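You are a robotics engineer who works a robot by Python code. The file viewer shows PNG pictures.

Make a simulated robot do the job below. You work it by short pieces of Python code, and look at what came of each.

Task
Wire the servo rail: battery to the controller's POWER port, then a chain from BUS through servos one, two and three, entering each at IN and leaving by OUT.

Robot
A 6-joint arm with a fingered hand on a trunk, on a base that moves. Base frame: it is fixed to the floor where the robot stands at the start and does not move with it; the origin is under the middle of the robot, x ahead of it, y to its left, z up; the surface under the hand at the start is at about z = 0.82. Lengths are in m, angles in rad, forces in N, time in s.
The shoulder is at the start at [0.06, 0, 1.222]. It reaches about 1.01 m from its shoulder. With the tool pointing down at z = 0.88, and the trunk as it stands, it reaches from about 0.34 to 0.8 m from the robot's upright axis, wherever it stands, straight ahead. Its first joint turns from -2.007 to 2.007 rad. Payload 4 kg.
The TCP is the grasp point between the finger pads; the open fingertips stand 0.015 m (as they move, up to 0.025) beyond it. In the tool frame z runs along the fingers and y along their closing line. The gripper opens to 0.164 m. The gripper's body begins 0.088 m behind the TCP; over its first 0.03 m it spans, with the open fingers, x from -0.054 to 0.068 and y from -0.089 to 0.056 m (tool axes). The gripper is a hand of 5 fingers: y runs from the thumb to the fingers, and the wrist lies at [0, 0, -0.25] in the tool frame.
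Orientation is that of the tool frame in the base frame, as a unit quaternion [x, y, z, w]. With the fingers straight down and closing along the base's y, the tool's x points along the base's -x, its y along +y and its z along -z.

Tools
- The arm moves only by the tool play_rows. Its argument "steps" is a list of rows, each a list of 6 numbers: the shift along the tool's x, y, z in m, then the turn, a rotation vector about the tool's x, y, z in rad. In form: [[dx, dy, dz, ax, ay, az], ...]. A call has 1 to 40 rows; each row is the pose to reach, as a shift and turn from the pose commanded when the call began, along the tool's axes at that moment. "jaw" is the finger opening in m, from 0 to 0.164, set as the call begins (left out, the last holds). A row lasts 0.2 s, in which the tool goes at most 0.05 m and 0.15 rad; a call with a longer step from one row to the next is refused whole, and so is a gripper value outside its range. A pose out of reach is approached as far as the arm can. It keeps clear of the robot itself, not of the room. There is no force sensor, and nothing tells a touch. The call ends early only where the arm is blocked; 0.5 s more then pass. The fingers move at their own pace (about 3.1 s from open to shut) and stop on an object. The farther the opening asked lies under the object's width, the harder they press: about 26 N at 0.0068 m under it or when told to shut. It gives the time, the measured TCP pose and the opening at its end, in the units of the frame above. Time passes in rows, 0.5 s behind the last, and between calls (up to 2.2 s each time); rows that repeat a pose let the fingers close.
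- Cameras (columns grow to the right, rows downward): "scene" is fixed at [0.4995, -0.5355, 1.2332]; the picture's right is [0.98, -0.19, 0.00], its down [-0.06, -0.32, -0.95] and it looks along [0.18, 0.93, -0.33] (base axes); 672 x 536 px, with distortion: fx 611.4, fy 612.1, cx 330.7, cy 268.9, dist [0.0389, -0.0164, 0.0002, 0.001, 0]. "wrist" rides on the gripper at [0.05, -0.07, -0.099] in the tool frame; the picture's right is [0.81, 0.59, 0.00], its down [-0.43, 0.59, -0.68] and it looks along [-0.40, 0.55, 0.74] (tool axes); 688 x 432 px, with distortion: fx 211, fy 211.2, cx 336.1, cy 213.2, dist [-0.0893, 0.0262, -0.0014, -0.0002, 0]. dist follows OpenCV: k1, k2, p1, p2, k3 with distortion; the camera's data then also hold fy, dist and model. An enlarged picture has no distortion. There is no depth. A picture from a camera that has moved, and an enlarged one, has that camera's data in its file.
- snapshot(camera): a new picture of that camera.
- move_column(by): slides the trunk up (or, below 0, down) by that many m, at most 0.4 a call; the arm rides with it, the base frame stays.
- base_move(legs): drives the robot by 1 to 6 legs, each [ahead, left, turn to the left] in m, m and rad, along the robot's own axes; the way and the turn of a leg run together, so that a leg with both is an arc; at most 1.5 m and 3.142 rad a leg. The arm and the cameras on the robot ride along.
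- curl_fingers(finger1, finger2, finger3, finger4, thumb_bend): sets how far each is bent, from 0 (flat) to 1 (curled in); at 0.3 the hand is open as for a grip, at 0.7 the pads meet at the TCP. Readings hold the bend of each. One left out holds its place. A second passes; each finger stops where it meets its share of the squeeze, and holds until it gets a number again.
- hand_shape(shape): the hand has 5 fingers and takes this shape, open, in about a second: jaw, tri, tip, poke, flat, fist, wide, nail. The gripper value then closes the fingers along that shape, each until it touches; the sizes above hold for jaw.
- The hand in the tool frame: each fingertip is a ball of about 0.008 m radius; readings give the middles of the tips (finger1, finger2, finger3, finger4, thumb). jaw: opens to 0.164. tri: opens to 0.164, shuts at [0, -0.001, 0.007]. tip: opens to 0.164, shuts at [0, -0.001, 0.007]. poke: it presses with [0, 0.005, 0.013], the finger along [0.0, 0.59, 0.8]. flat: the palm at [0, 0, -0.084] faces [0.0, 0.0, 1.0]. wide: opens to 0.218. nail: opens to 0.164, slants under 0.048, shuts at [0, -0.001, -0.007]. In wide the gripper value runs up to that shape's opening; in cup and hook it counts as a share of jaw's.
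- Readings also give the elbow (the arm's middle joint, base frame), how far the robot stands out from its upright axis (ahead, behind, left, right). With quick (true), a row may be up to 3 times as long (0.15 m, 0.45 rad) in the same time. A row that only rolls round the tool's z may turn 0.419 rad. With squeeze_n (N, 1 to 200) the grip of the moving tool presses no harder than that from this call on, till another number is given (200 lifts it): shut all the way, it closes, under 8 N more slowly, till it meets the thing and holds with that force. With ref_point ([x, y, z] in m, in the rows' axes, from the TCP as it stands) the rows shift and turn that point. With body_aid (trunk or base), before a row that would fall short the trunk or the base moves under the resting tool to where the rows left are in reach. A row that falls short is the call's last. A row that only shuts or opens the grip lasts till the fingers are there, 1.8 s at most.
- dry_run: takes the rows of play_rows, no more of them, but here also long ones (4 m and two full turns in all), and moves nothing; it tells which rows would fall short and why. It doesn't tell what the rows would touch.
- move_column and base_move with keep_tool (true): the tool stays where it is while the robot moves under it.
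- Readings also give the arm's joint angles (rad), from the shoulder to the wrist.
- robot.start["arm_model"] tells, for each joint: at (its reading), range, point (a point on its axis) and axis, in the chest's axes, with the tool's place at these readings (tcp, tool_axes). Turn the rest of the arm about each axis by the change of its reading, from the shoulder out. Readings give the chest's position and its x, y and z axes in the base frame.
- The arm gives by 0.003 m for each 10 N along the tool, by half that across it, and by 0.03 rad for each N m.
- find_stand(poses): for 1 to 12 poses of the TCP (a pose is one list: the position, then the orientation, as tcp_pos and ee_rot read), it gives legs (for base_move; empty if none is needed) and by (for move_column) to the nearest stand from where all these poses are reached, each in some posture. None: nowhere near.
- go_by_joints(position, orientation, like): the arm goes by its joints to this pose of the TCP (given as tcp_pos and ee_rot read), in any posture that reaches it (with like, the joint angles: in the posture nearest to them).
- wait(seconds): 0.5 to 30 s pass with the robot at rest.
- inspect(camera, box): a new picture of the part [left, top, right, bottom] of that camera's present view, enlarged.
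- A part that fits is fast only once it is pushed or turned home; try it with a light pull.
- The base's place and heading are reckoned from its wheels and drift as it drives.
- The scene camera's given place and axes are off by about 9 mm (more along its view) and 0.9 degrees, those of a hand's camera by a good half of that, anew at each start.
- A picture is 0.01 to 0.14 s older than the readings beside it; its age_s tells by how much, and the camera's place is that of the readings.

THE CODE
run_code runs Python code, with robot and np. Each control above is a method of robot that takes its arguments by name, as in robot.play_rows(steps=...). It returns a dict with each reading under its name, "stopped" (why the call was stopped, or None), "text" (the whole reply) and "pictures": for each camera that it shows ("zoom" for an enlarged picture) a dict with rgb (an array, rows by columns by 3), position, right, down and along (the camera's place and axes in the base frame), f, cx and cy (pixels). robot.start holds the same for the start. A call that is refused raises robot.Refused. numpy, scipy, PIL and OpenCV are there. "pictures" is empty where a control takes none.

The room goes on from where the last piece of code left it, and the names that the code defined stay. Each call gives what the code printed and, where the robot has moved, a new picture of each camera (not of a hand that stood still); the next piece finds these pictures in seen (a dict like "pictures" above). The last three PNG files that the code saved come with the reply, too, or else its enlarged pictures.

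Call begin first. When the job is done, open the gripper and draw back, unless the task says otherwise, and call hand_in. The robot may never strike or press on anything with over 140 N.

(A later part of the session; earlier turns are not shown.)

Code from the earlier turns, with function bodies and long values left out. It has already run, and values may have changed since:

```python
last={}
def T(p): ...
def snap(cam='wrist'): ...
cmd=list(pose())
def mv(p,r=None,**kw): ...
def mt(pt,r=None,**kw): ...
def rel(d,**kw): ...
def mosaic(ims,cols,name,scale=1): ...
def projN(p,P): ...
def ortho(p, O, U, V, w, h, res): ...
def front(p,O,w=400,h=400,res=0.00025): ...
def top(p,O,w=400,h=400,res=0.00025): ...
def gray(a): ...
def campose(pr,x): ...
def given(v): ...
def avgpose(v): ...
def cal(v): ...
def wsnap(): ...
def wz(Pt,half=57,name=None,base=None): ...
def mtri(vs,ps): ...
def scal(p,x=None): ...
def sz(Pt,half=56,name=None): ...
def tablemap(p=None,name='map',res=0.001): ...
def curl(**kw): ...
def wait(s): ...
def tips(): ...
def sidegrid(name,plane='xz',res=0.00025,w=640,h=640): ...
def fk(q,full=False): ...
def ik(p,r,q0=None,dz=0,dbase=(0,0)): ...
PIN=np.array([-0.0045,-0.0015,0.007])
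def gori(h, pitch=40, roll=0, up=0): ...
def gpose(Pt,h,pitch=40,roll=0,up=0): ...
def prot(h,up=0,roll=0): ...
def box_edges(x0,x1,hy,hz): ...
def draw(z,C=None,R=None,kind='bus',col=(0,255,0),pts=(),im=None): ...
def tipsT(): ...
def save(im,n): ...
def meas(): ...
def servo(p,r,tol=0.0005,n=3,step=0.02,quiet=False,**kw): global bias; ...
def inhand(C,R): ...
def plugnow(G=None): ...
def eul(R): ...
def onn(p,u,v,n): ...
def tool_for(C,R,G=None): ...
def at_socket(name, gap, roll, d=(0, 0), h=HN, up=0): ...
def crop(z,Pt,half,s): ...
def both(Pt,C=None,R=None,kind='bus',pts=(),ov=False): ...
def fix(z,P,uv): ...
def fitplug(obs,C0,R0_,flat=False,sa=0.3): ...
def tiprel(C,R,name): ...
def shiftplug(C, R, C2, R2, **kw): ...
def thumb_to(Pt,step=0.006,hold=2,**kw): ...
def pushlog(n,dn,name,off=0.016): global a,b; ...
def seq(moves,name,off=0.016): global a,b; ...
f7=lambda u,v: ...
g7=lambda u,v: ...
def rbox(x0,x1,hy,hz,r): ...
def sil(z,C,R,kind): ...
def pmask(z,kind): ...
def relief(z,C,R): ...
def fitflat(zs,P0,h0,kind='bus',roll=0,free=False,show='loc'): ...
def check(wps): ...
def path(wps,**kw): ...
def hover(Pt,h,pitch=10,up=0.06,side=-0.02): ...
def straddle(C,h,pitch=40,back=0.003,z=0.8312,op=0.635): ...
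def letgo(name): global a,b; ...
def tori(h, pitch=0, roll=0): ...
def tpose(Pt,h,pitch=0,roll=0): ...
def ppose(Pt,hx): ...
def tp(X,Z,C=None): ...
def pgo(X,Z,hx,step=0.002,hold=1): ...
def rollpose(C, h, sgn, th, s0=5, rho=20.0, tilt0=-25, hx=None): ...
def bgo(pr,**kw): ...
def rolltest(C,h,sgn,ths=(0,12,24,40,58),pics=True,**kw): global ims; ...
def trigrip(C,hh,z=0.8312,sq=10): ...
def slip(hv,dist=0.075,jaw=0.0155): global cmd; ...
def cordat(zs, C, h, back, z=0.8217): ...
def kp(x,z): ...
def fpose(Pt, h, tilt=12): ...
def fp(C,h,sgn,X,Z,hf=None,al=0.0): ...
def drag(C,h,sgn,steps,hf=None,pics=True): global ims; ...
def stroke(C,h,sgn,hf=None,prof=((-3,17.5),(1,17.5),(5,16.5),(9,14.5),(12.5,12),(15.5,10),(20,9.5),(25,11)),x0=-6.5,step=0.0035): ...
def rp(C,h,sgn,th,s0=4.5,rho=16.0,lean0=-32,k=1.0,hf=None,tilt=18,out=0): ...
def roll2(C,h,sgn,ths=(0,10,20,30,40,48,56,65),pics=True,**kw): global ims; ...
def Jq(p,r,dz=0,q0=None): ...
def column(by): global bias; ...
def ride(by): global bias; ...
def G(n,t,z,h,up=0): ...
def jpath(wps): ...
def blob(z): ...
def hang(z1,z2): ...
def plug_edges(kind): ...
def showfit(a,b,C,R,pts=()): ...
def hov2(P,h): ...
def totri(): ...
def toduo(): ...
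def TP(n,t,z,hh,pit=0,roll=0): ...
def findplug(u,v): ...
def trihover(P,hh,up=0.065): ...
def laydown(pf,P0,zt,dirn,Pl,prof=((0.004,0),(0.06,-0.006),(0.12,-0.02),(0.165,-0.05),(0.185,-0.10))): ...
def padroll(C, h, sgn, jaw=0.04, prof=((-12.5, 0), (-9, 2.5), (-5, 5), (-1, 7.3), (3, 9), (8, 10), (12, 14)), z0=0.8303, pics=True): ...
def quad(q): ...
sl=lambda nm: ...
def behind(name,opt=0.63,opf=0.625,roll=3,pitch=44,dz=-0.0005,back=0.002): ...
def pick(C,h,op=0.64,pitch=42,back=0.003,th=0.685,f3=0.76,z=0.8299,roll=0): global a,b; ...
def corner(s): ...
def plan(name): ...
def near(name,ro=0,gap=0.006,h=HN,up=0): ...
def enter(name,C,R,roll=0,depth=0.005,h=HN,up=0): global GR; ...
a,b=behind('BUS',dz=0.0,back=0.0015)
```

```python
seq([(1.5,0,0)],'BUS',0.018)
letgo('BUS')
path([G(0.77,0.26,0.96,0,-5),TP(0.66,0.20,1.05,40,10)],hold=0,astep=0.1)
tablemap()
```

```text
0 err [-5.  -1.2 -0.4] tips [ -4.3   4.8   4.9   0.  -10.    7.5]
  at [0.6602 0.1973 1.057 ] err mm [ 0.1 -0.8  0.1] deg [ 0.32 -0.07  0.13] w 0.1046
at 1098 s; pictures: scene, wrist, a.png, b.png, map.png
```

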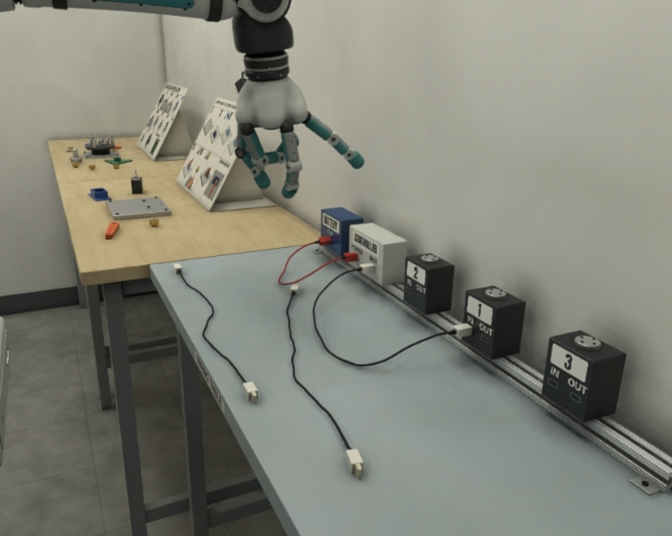

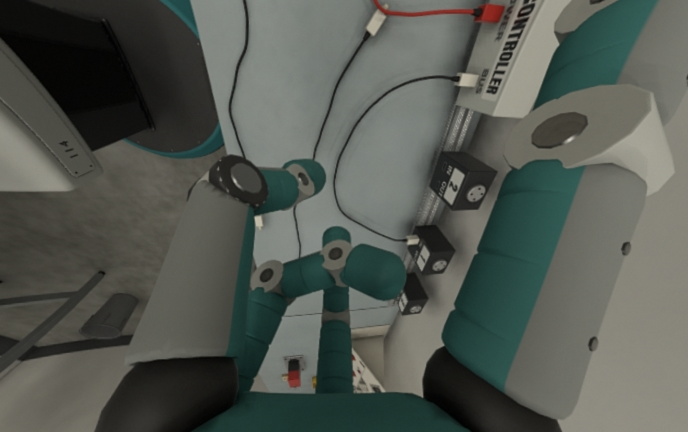

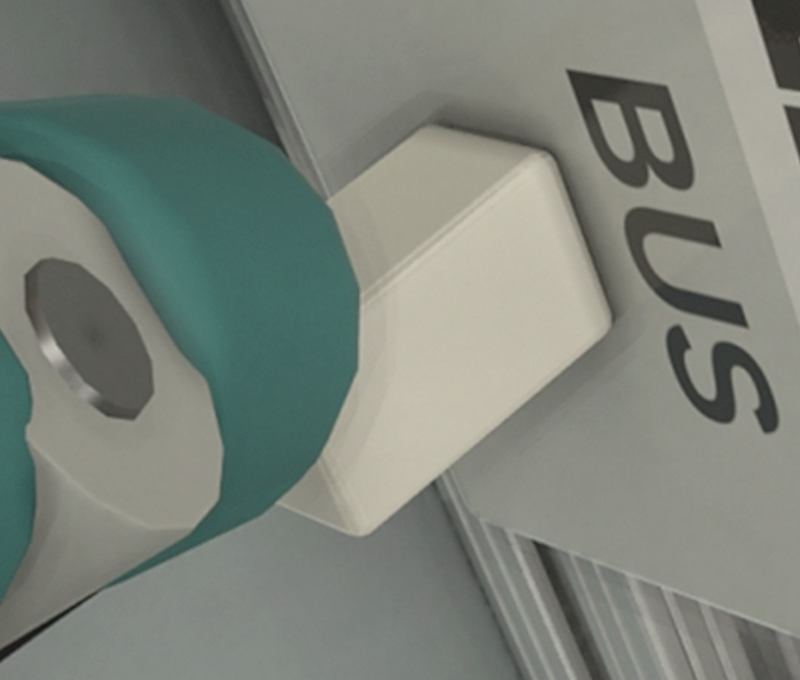

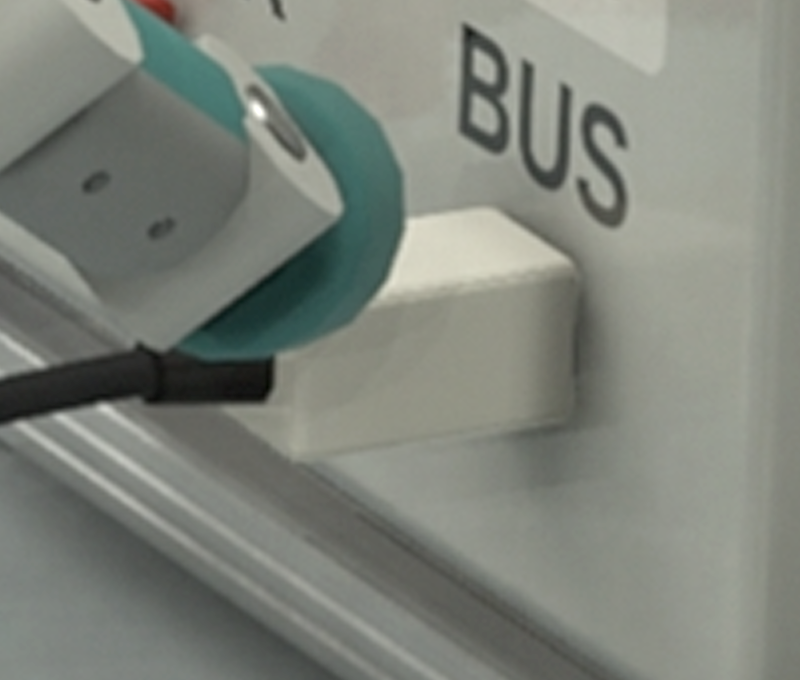

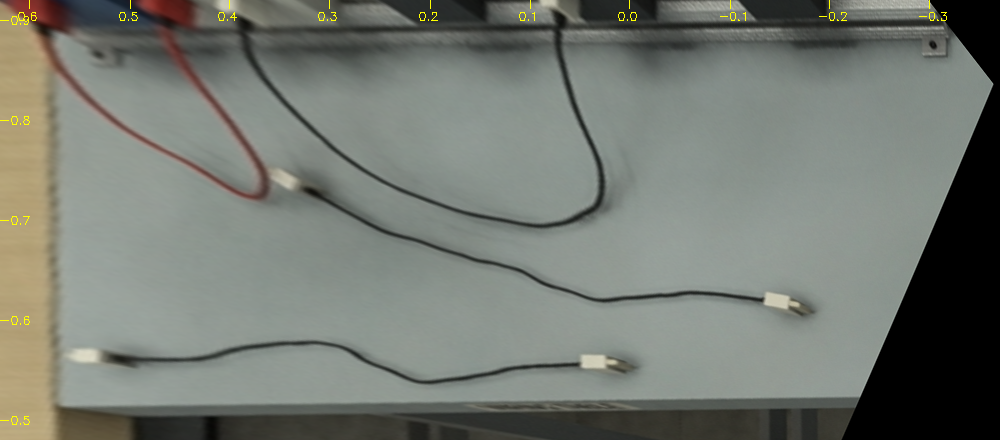

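```python
column(1.2-last['chest position'][2]); totri()
Pn=findplug(355,461); print(Pn)
mv(*trihover(Pn,88,0.12),hold=0,jaw=0.05,astep=0.12,quiet=True)
mv(*tpose(np.array([Pn[0]+0.005,Pn[1]-0.022,0.891]),88),hold=5)
Cn,Rn=fitflat([wz(Pn,57),sz(Pn)],Pn,-95,'bus',roll=0); hn=eul(Rn)[0]
```

```text
chest [0.05, 0.2103, 1.197]
[ 0.6151 -0.1583  0.826 ]
  at [ 0.624  -0.1806  0.9004] err mm [ 2.5 -0.2  2.4] deg [-0.3  -0.37  0.03] w 0.0495
plug [ 0.6135 -0.1596  0.8265] h,up,roll [-101.3   -0.     0. ] misfit 0.09
at 1111 s; pictures: scene, wrist, loc.png
```

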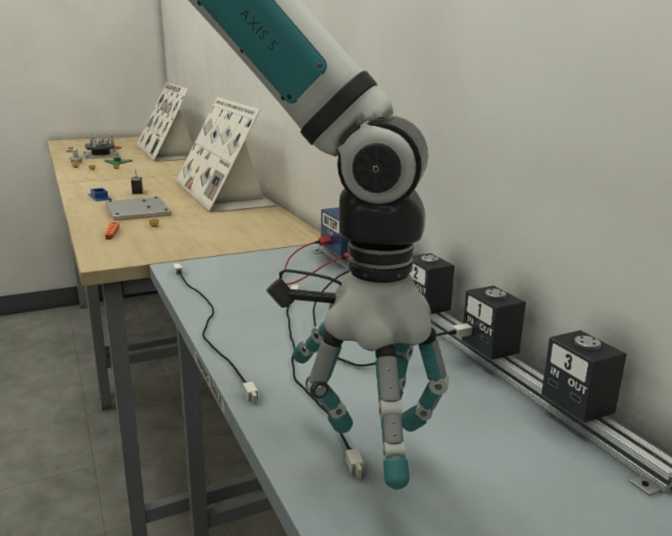

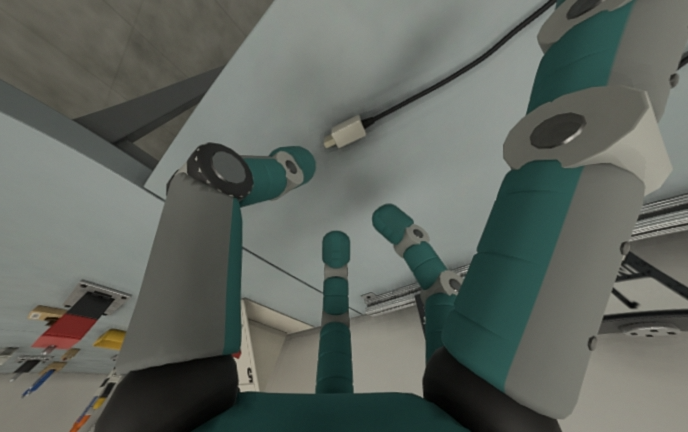

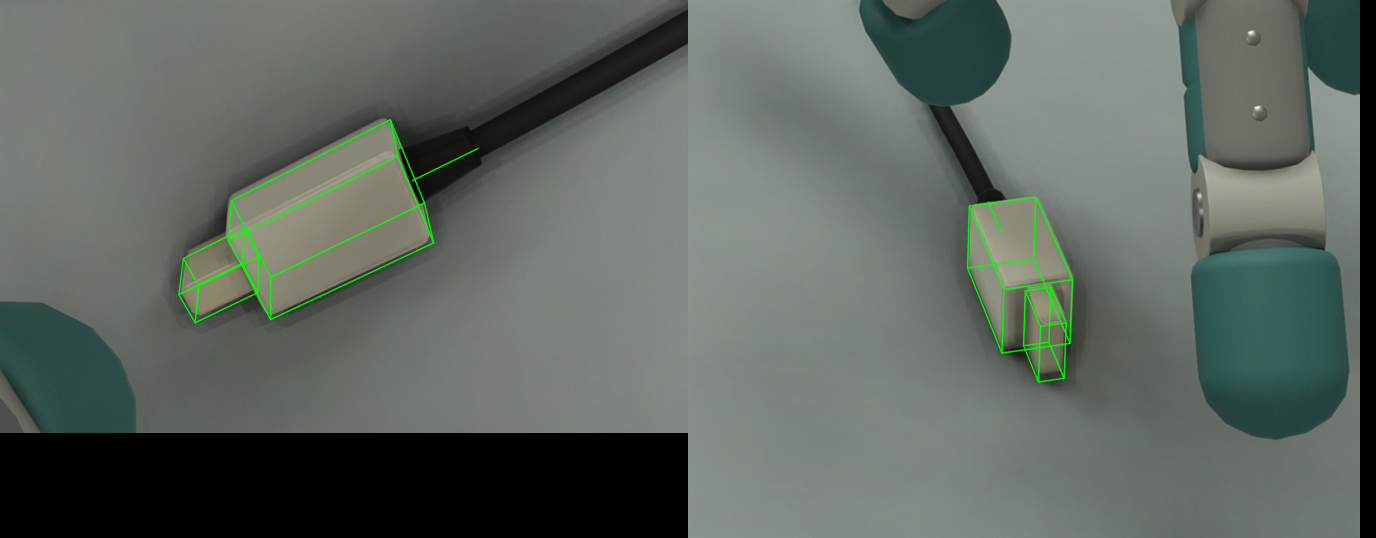

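```python
trigrip(Cn,hn+180,z=0.8315,sq=10); tips()
rel([0,0,0.04],step=0.008,hold=1)
assert last['gripper_width']>0.008
wps=[TP(0.61,-0.13,1.05,80,0),TP(0.61,0.0,1.24,60,12),TP(0.625,0.12,1.345,45,22)]
jpath(wps); path(wps,step=0.014,astep=0.06,hold=3); wait(3)
Ph=np.array([0.65,0.145,0.86])
z1=sz(Ph,45); z2=wz(Ph,40); Ph=hang(z1,z2)
mosaic([z1['rgb'],z2['rgb']],2,'m',0.8)
```

```text
pinch at [ 0.6138 -0.1628  0.8317] err mm [1.2 1.2 0.2] deg [-0.18 -0.22  0.02] its 2 bias [ 2.3 -0.5  0.5]
w 0.012
bend [0.24, 0.68, 0.68, 0.25, 0.67] w 0.012
[[ 93.1 -30.    2.9]
 [  7.   10.1   6.5]
 [ -6.6   9.8   6.4]
 [-91.1 -30.    4. ]
 [  0.4 -13.5   6.7]]
  at [ 0.6135 -0.1596  0.8789] err mm [ 0.9 -0.2  0.9] deg [-0.23 -0.36 -0.  ] w 0.012
[ 0.6115 -0.1303  1.057 ] [ 0.61  0.47  1.67 -0.    0.99 -0.44] 0.0 minJ5 0.76
[ 0.6106 -0.002   1.2468] [ 0.5   0.13  1.66  0.21  1.35 -0.03] 0.0 minJ5 1.07
[0.6242 0.1171 1.3515] [ 0.33 -0.06  1.65  0.35  1.38  0.42] 0.0 minJ5 1.37
  at [0.6229 0.1179 1.3516] err mm [-1.3  0.9  0.1] deg [-0.28 -0.03  0.04] w 0.0109
hanging plug [0.6656 0.1598 0.8823] view heading 69.1 blobs [382.8594 125.8441] [409.181  176.5198]
at 1132 s; pictures: scene, wrist, m.png
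```

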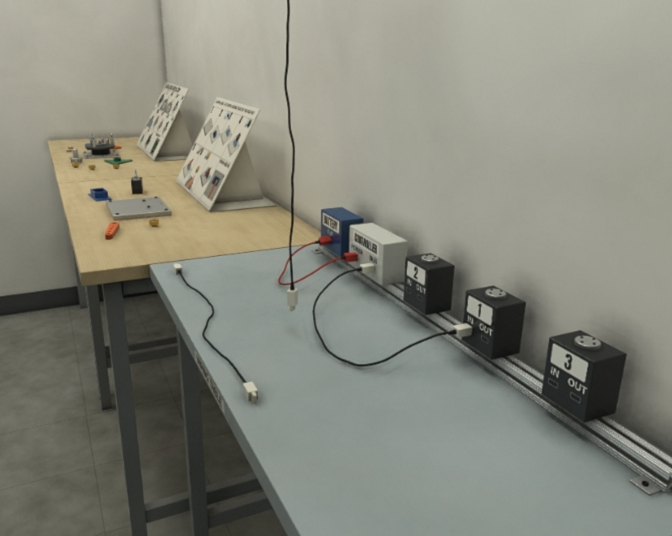

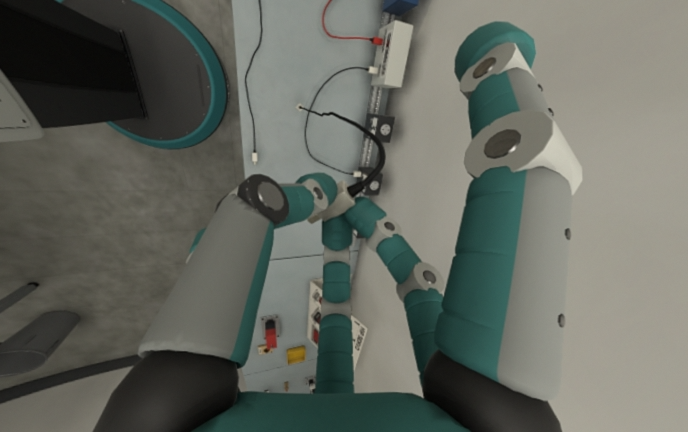

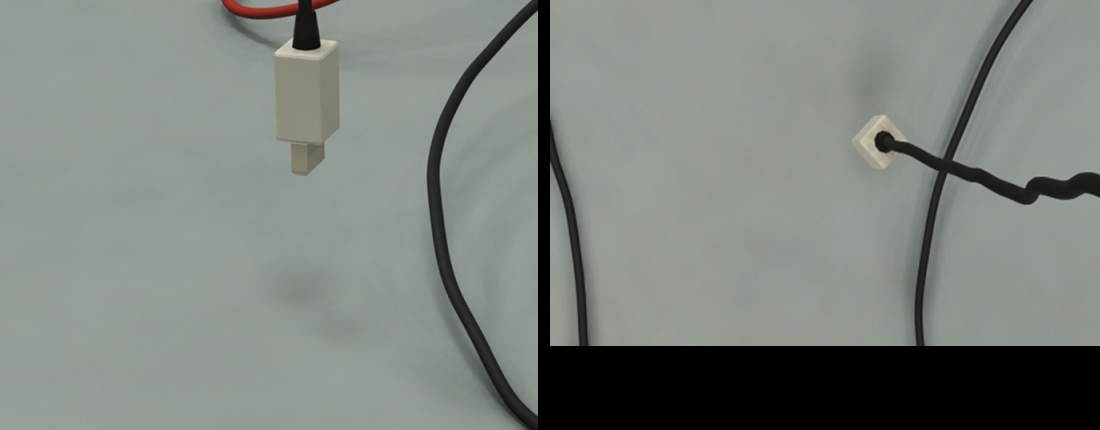

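```python
mv(*TP(0.60,0.17,1.335,0,22),step=0.006,astep=0.05,hold=8)
z1=sz(np.array([0.655,0.17,0.86]),45); save(z1['rgb'],'z')
laydown(lambda n,t,z:TP(n,t,z,0,20),(0.60,0.17),1.305,270,np.array([0.655,0.15,0.84]),prof=((0.004,0),(0.07,-0.006),(0.13,-0.02),(0.175,-0.05),(0.20,-0.10)))
```

```text
at [0.5984 0.1711 1.344 ] err mm [1.  2.6 2.5] deg [-0.09 -0.07  0.1 ] w 0.0112
at 1148 s; pictures: scene, wrist, z.png, m.png
```

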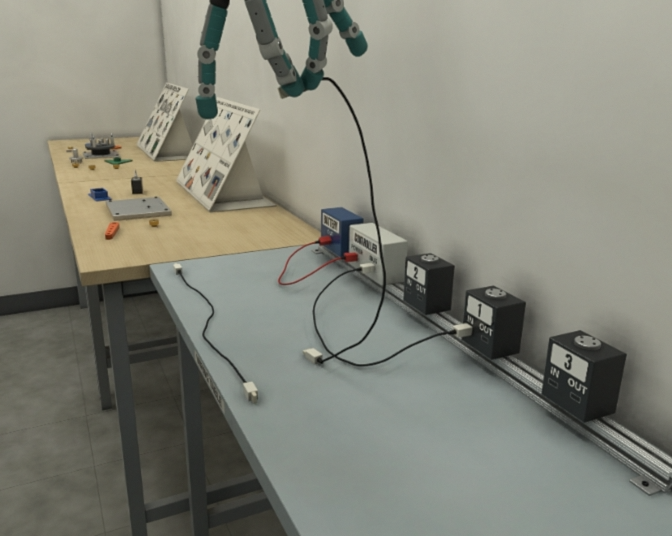

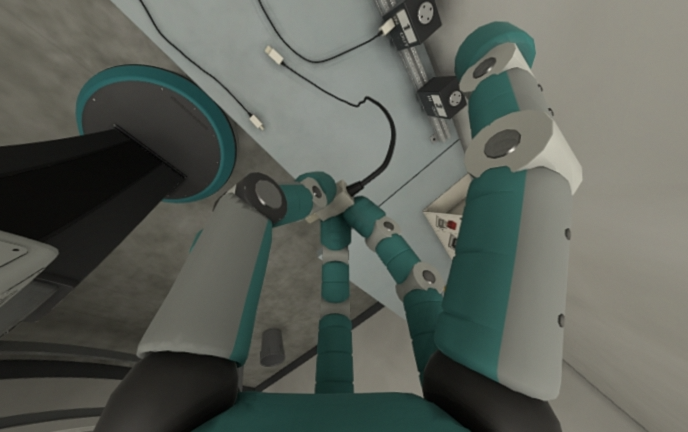

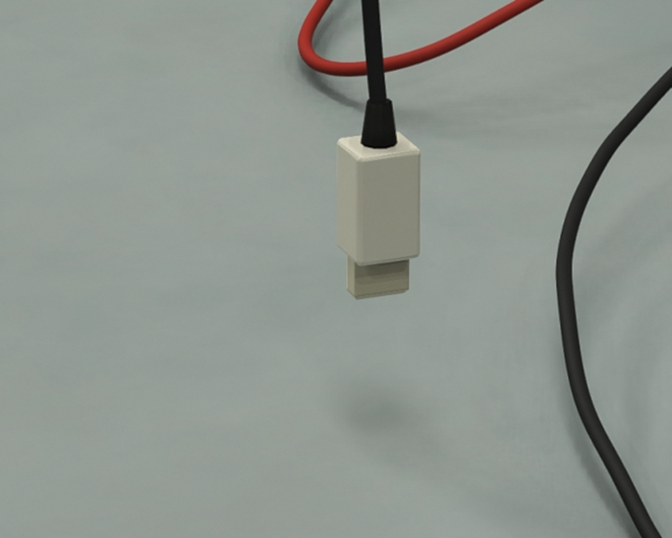

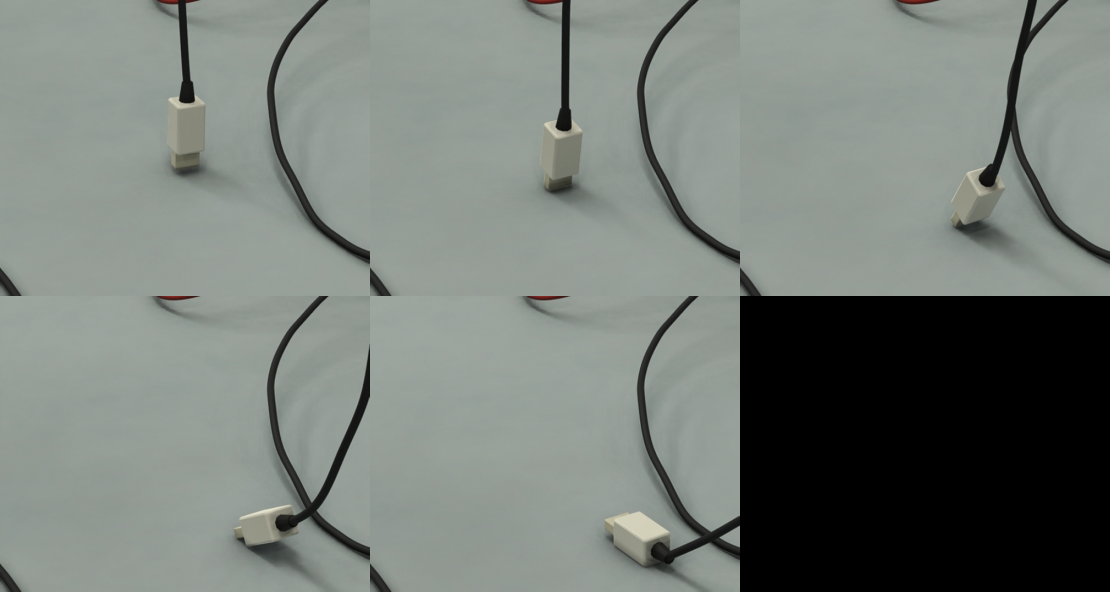

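```python
wps=[TP(0.59,-0.17,1.16,10,15),TP(0.60,-0.245,1.02,40,5),TP(0.62,-0.26,0.86,70,0)]
jpath(wps); path(wps,step=0.014,astep=0.07,hold=1)
servo(*TP(0.62,-0.26,0.8318,70,0),step=0.006,n=2)
mv(cmd[0],hold=5,jaw=0.045,quiet=True)
rel([0,0,0.03],step=0.01,hold=0,quiet=True,squeeze_n=200)
path([TP(0.62,-0.24,0.98,70),TP(0.63,-0.05,0.99,70)],step=0.04,hold=0)
toduo(); tips(); tablemap()
```

```text
[ 0.5885 -0.1718  1.1668] [0.79 0.28 1.68 0.25 1.04 0.49] 0.0 minJ5 0.96
[ 0.6005 -0.2465  1.027 ] [0.81 0.68 1.42 0.1  1.04 0.01] 0.0 minJ5 1.04
[ 0.6214 -0.2605  0.867 ] [ 0.77  1.    1.29 -0.    0.85 -0.42] 0.0 minJ5 0.85
  at [ 0.6223 -0.2613  0.8701] err mm [ 0.9 -0.8  3.1] deg [-0.1  -0.05  0.1 ] w 0.0116
  pinch at [ 0.6191 -0.2647  0.8326] err mm [ 0.6 -0.5  0.8] deg [-0.07 -0.13  0.04] its 2 bias [ 1.5 -0.   1.5]
  at [ 0.6328 -0.0486  0.9983] err mm [1.4 1.9 1.3] deg [-0.1  -0.05  0.1 ] w 0.0447
bend [0.0, 0.08, 0.63, 1.0, 0.63] w 0.105
[[117.3 -38.3 -14.9]
 [ 67.9  94.3 -10.3]
 [-13.3  19.3   6.2]
 [ 20.    6.6 -46.3]
 [ -0.5 -22.6   7.5]]
at 1175 s; pictures: scene, wrist, map.png
```

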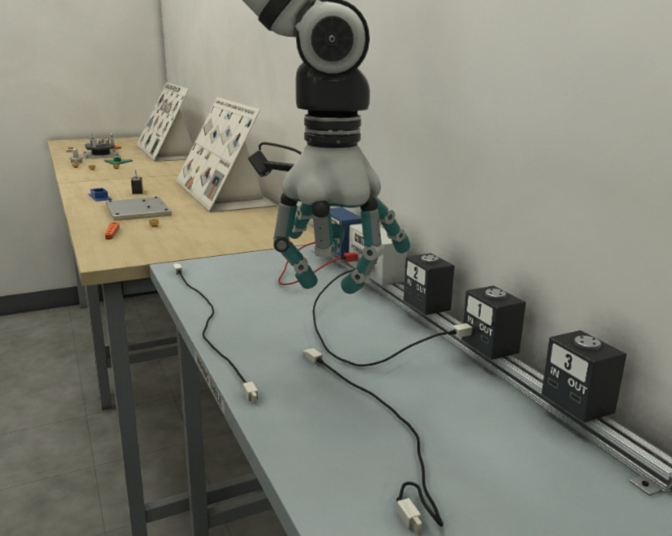

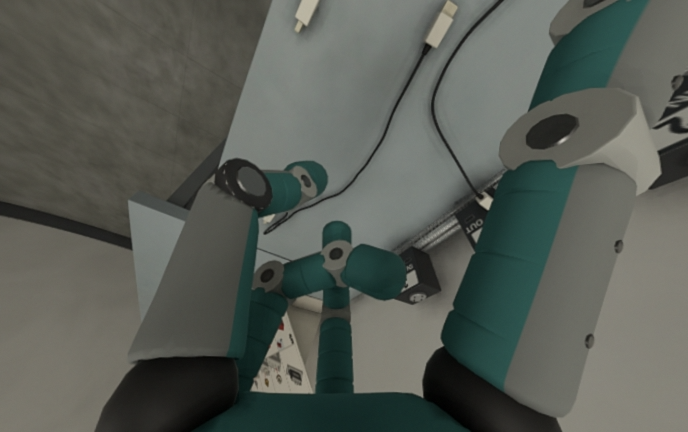

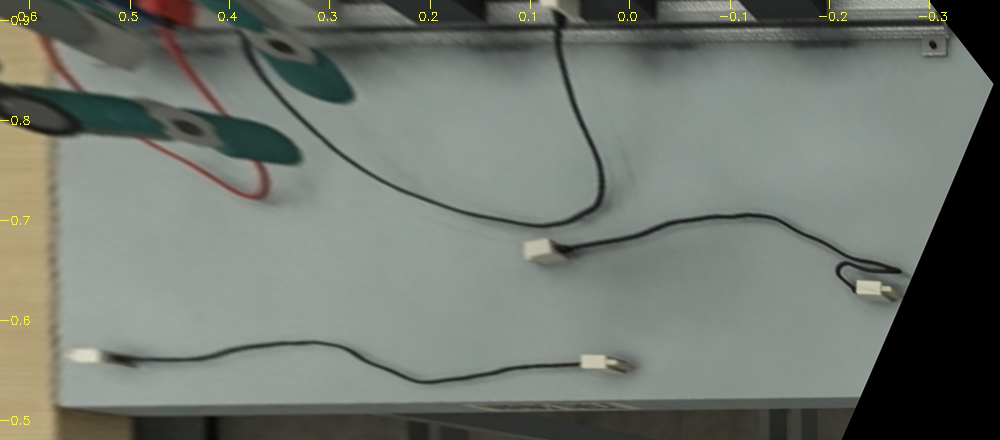

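```python
Py=findplug(313,355); print(Py)
column(-0.08)
jpath([hov2(Py,100),gpose(Py,98,42)])
mv(*hov2(Py,100),hold=2,astep=0.1)
Cy,Ry=fitflat([wz(Py,57),sz(Py)],Py,100,'bus',roll=90); hy=eul(Ry)[0]
```

```text
[0.6667 0.0794 0.826 ]
chest [0.0499, 0.209, 1.1186]
[0.6957 0.0301 0.8944] [ 0.5   0.9   1.32  0.51  1.4  -1.21] 0.0 minJ5 1.02
[0.6669 0.0782 0.8344] [ 0.48  0.93  1.49  0.61  1.26 -1.29] 0.0 minJ5 1.26
  at [0.6953 0.0287 0.8922] err mm [-0.5 -1.4 -2.2] deg [-0.08  0.    0.12] w 0.105
plug [0.6648 0.0747 0.826 ] h,up,roll [100.5  -0.   90. ] misfit 0.127
at 1180 s; pictures: scene, wrist, loc.png
```

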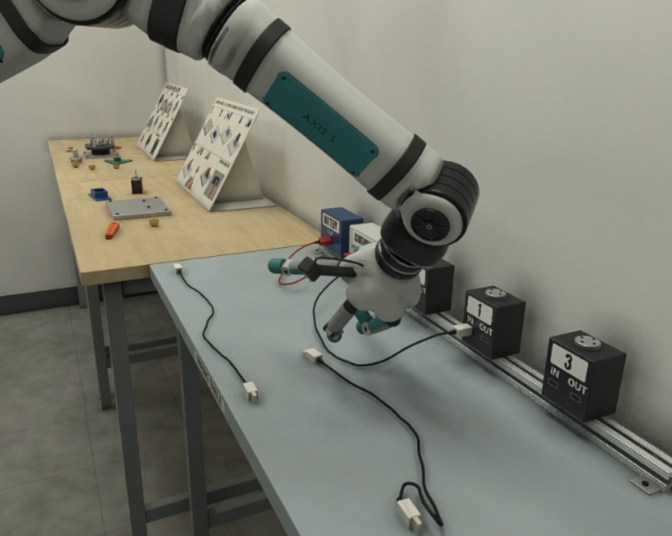

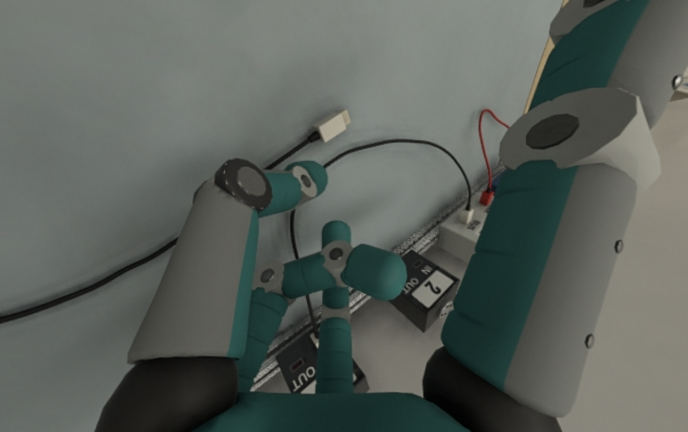

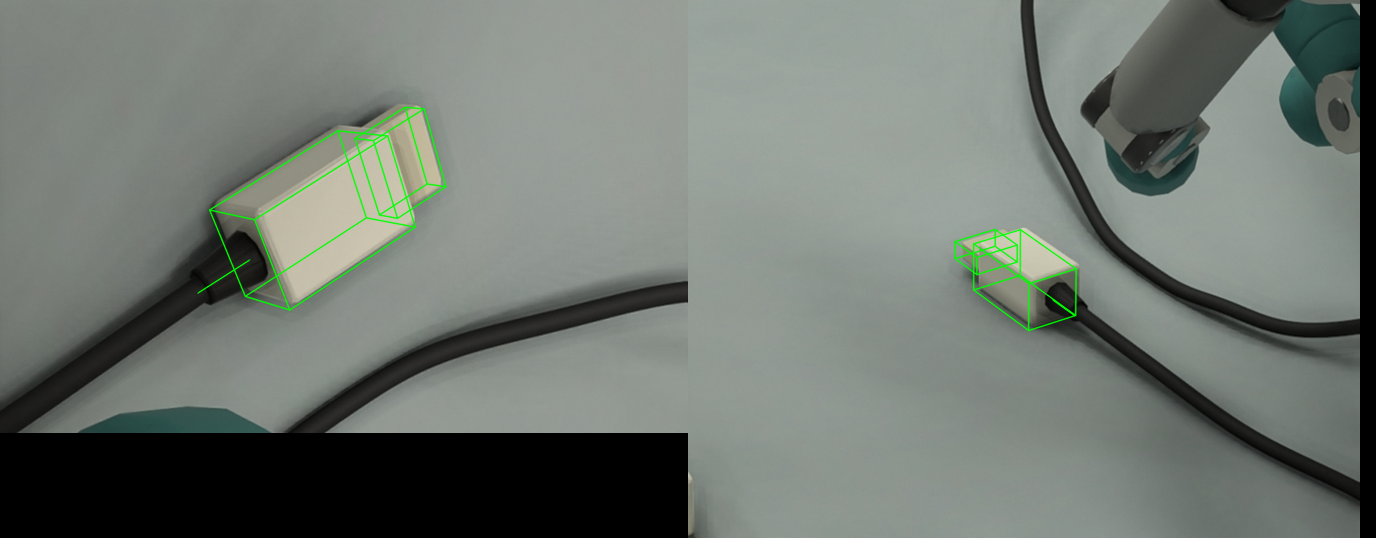

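```python
def ft(): return np.round(np.array(last['fingertips'])[[2,4]].ravel()*1000,1)
def pick(C,h,op=0.645,pitch=42,back=0.003,th=0.685,f3=0.76,z=0.8297,roll=0):
    global a,b
    Pp=C+prot(h).apply([-back,0,0]); Pp[2]=z
    p,r=gpose(Pp,h-2,pitch,roll); print('J',np.round(check([(p,r)]),2),np.array([T(p+r.apply(x)) for x in last['fingertips']])[:2].ravel())
    curl(thumb_bend=op,finger3=op)
    servo(p+[0,0,0.017],r,n=2,quiet=True)
    servo(p+[0,0,0.0045],r,step=0.004,n=3,tol=0.0006); f0=ft()
    for i in range(7):
        rel([0,0,-0.001],step=0.002,hold=1,quiet=True)
        pm,rm=meas(); zz=(pm+rm.apply(PIN))[2]; zc=z+0.0045-0.001*(i+1); df=np.abs(ft()-f0).max()
        print('   z',round(zz,4),'cmd',round(zc,4),'defl',round(df,1))
        if zz<z+0.0002 or zz-zc>0.002 or df>2.5: break
    a0,b0=both(C)
    curl(thumb_bend=th,finger3=f3); print(last['bend'],ft())
    a1,b1=both(C)
    rel([0,0,0.016],step=0.004,hold=2,quiet=True); print(last['bend'],ft())
    a,b=both(C+[0,0,0.014])
    mosaic([a0['rgb'],b0['rgb'],a1['rgb'],b1['rgb']],4,'m',0.42)
pick(Cy,hy,op=0.655,th=0.69,pitch=44)
```

```text
J [ 0.5   0.95  0.    1.47  0.61  1.31 -1.3 ] [0.5846 0.1203 0.918  0.7246 0.1401 0.9105]
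  pinch at [0.6653 0.0725 0.8332] err mm [-0.   0.7 -1. ] deg [ 0.42  0.01 -0.15] its 3 bias [ 0.3 -1.6  0.2]
   z 0.8325 cmd 0.8332 defl 0.0
   z 0.8311 cmd 0.8322 defl 0.0
   z 0.8308 cmd 0.8312 defl 1.4
   z 0.8292 cmd 0.8302 defl 3.0
[0.0, 0.08, 0.69, 1.0, 0.69] [ -4.7  10.4   5.1   0.2 -12.3   7.1]
[0.0, 0.08, 0.69, 1.0, 0.69] [ -4.8  10.4   4.5  -0.5 -13.7   9.8]
at 1190 s; pictures: scene, wrist, a.png, b.png, m.png
```

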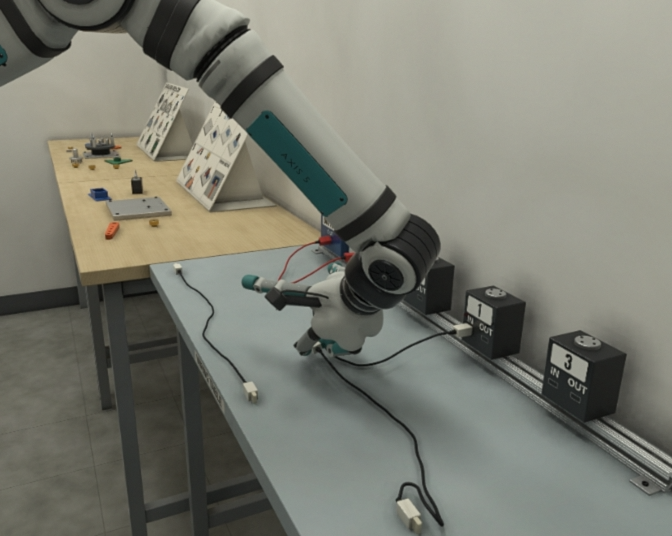

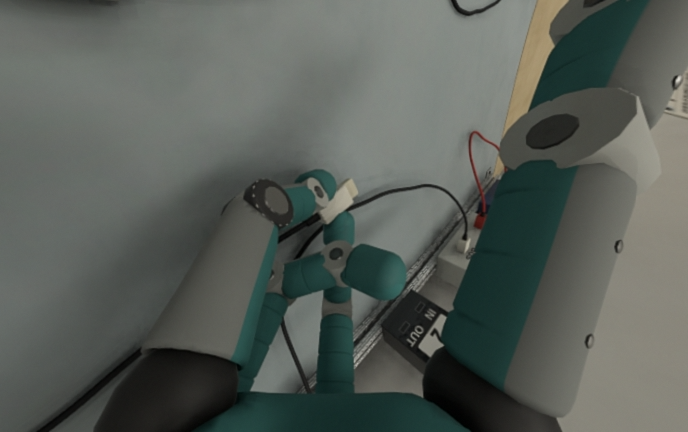

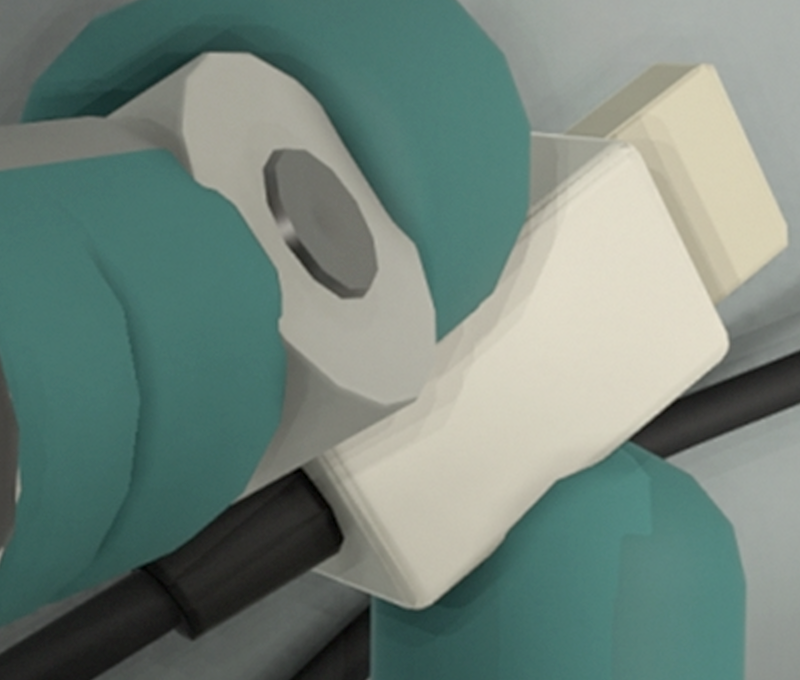

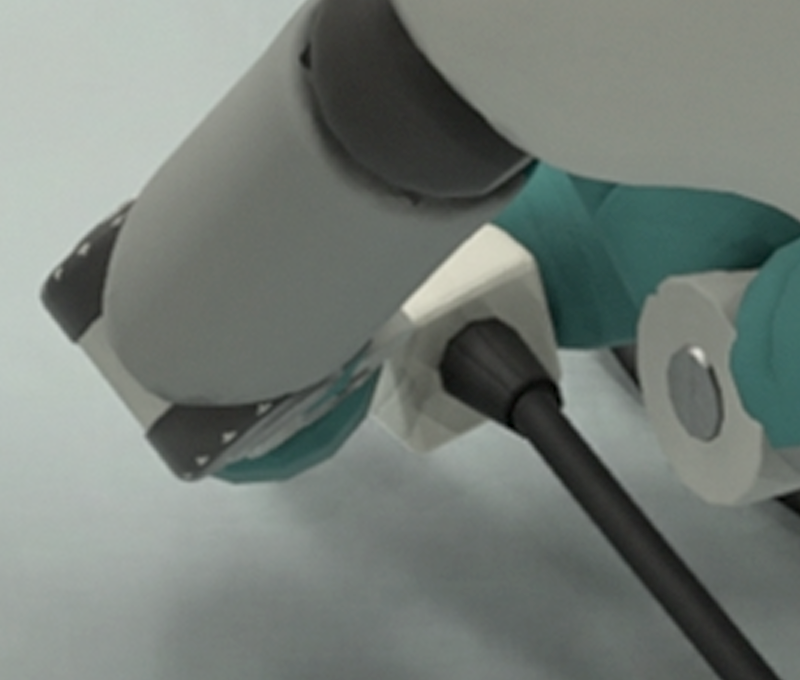

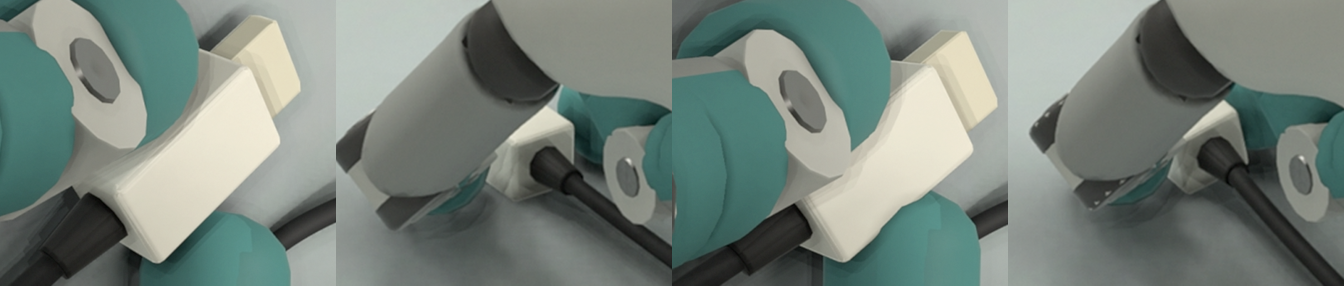

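```python
def GG(n,t,z,h,roll=0,up=0): return gpose(np.array([n,t,z]),h,44,roll,up)
wps=[GG(0.665,0.06,0.92,95),GG(0.67,-0.06,1.02,40,0,-12)]
jpath(wps); path(wps,step=0.02,astep=0.09,hold=0)
ride(1.2-last['chest position'][2])
wps=[GG(0.68,-0.14,1.27,15,10,-3),GG(0.69,-0.10,1.36,15,15,0),GG(0.74,0.29,1.35,35,15,3)]
jpath(wps); path(wps[:2],step=0.014,astep=0.07,hold=0,quiet=True); s1=snap('scene')['rgb']
path(wps[2:],step=0.014,astep=0.07,hold=8)
Ph=np.array([0.69,0.26,0.87])
z1=sz(Ph,45); z2=wz(Ph,40); 
mosaic([z1['rgb'],z2['rgb'],s1],3,'m',0.65); print(ft()); Ph=hang(z1,z2)
```

```text
[0.6652 0.0586 0.9283] [ 0.53  0.77  1.52  0.61  1.4  -1.21] 0.0 minJ5 1.36
[ 0.6703 -0.0598  1.0284] [ 0.68  0.39  1.76  0.67  0.99 -0.51] 0.0 minJ5 0.99
  at [ 0.671  -0.0615  1.026 ] err mm [ 0.8 -1.6 -2.4] deg [ 0.11 -0.12 -0.29] w 0.1069
chest [0.0509, 0.2097, 1.1998] [ 0.6716 -0.0611  1.1068]
[ 0.6794 -0.1417  1.2783] [0.83 0.32 1.49 0.76 1.2  0.  ] 0.0 minJ5 1.05
[ 0.6892 -0.1025  1.368 ] [0.79 0.27 1.37 0.8  1.34 0.18] 0.0 minJ5 1.27
[0.7397 0.2871 1.358 ] [0.1  0.05 1.69 0.82 1.01 0.33] 0.0 minJ5 1.01
  at [0.7393 0.2885 1.3579] err mm [-0.4  1.4 -0.1] deg [-0.    0.11  0.17] w 0.1069
[ -4.8  10.4   4.5   0.6 -15.2   9.2]
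hanging plug [0.6948 0.241  0.902 ] view heading 69.2 blobs [415.513  157.5552] [361.2947 286.233 ]
at 1210 s; pictures: scene, wrist, m.png
```

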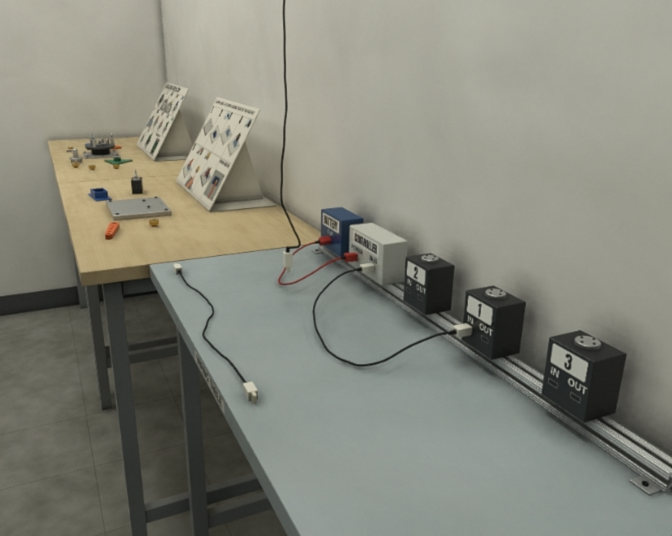

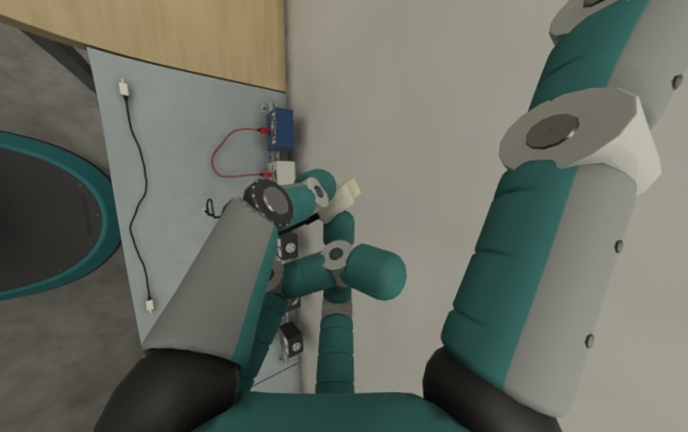

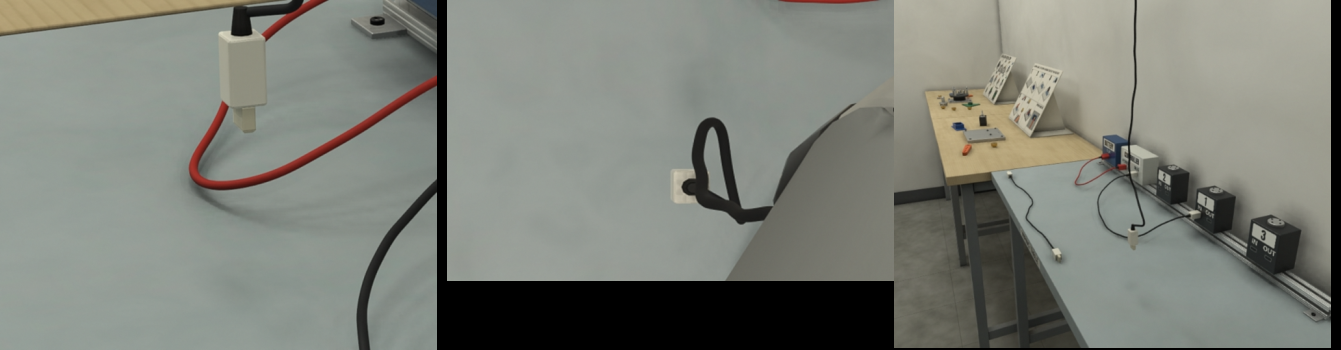

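```python
mv(*GG(0.765,0.31,1.32,35,15,3),step=0.008,hold=4,quiet=True)
laydown(lambda n,t,z:GG(n,t,z,35,15,3),(0.765,0.31),1.29,197,np.array([0.69,0.25,0.84]),prof=((0.004,0),(0.05,-0.008),(0.10,-0.022),(0.14,-0.05),(0.155,-0.09)))
```

```text
at 1224 s; pictures: scene, wrist, m.png
```

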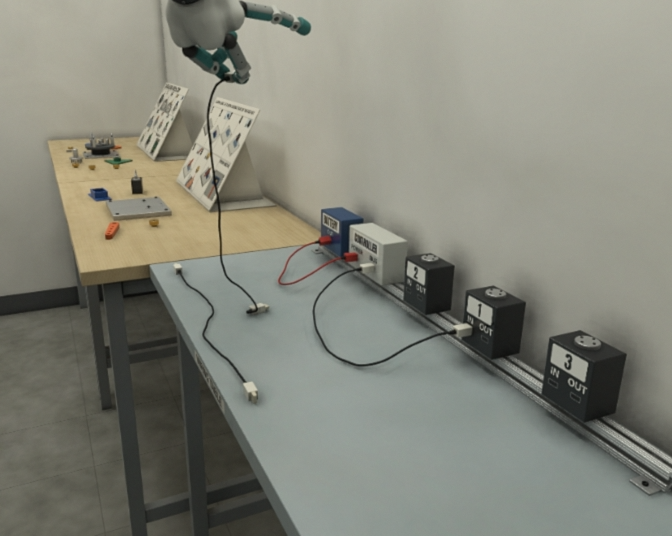

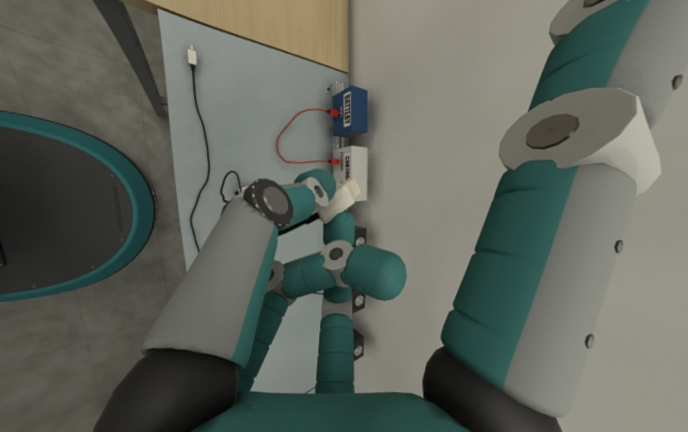

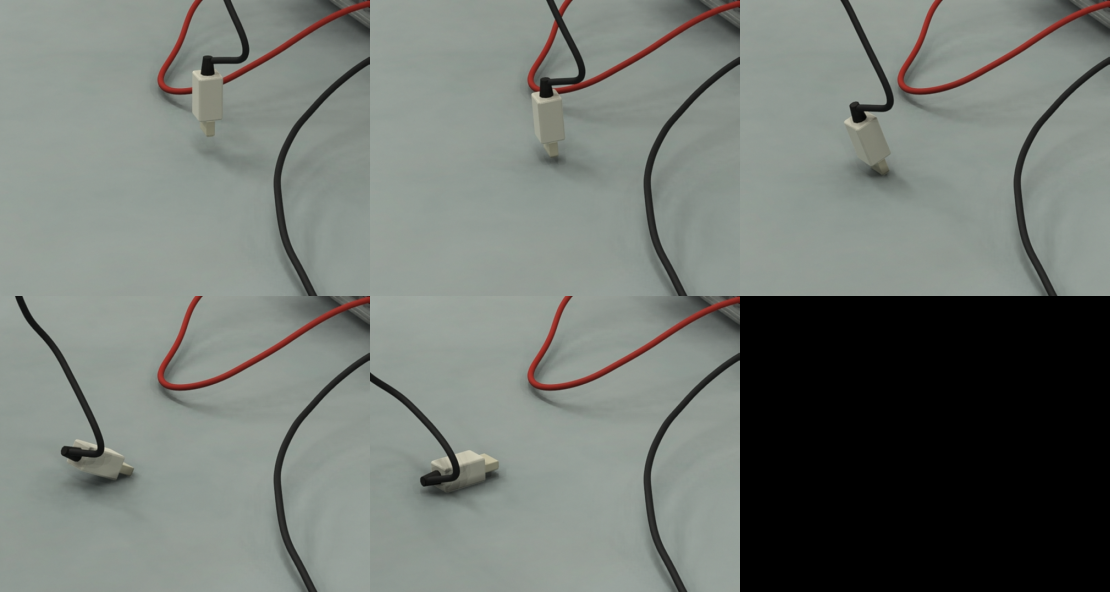

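```python
Px=findplug(261,308); print(Px)
wps=[GG(0.62,0.10,1.17,15,15,-8),GG(0.70,-0.04,1.17,0,15,-5)]
jpath(wps); path(wps,step=0.016,hold=0,quiet=True)
ride(-0.25)
mv(*GG(0.775,-0.055,0.895,0,20,0),step=0.012,astep=0.07,hold=2)
save(sz(Px,30)['rgb'],'z')
Pp=T(cmd[0]+cmd[1].apply(PIN)); a,b=both(Pp+[0.008,0.002,0]); print(ft())
```

```text
[0.651  0.2684 0.826 ]
[0.6203 0.0978 1.1782] [ 0.49 -0.07  2.2   0.82  0.83  0.12] 0.0 minJ5 0.83
[ 0.6993 -0.0422  1.1781] [0.63 0.2  1.9  0.86 0.76 0.18] 0.0 minJ5 0.76
chest [0.0496, 0.2089, 0.9518] [ 0.6994 -0.041   0.9302]
  at [ 0.7741 -0.058   0.9016] err mm [ 0.6 -0.1 -1.2] deg [-0.19  0.14 -0.31] w 0.1069
[ -4.8  10.4   4.5   0.6 -15.2   9.2]
at 1235 s; pictures: scene, wrist, z.png, a.png, b.png
```

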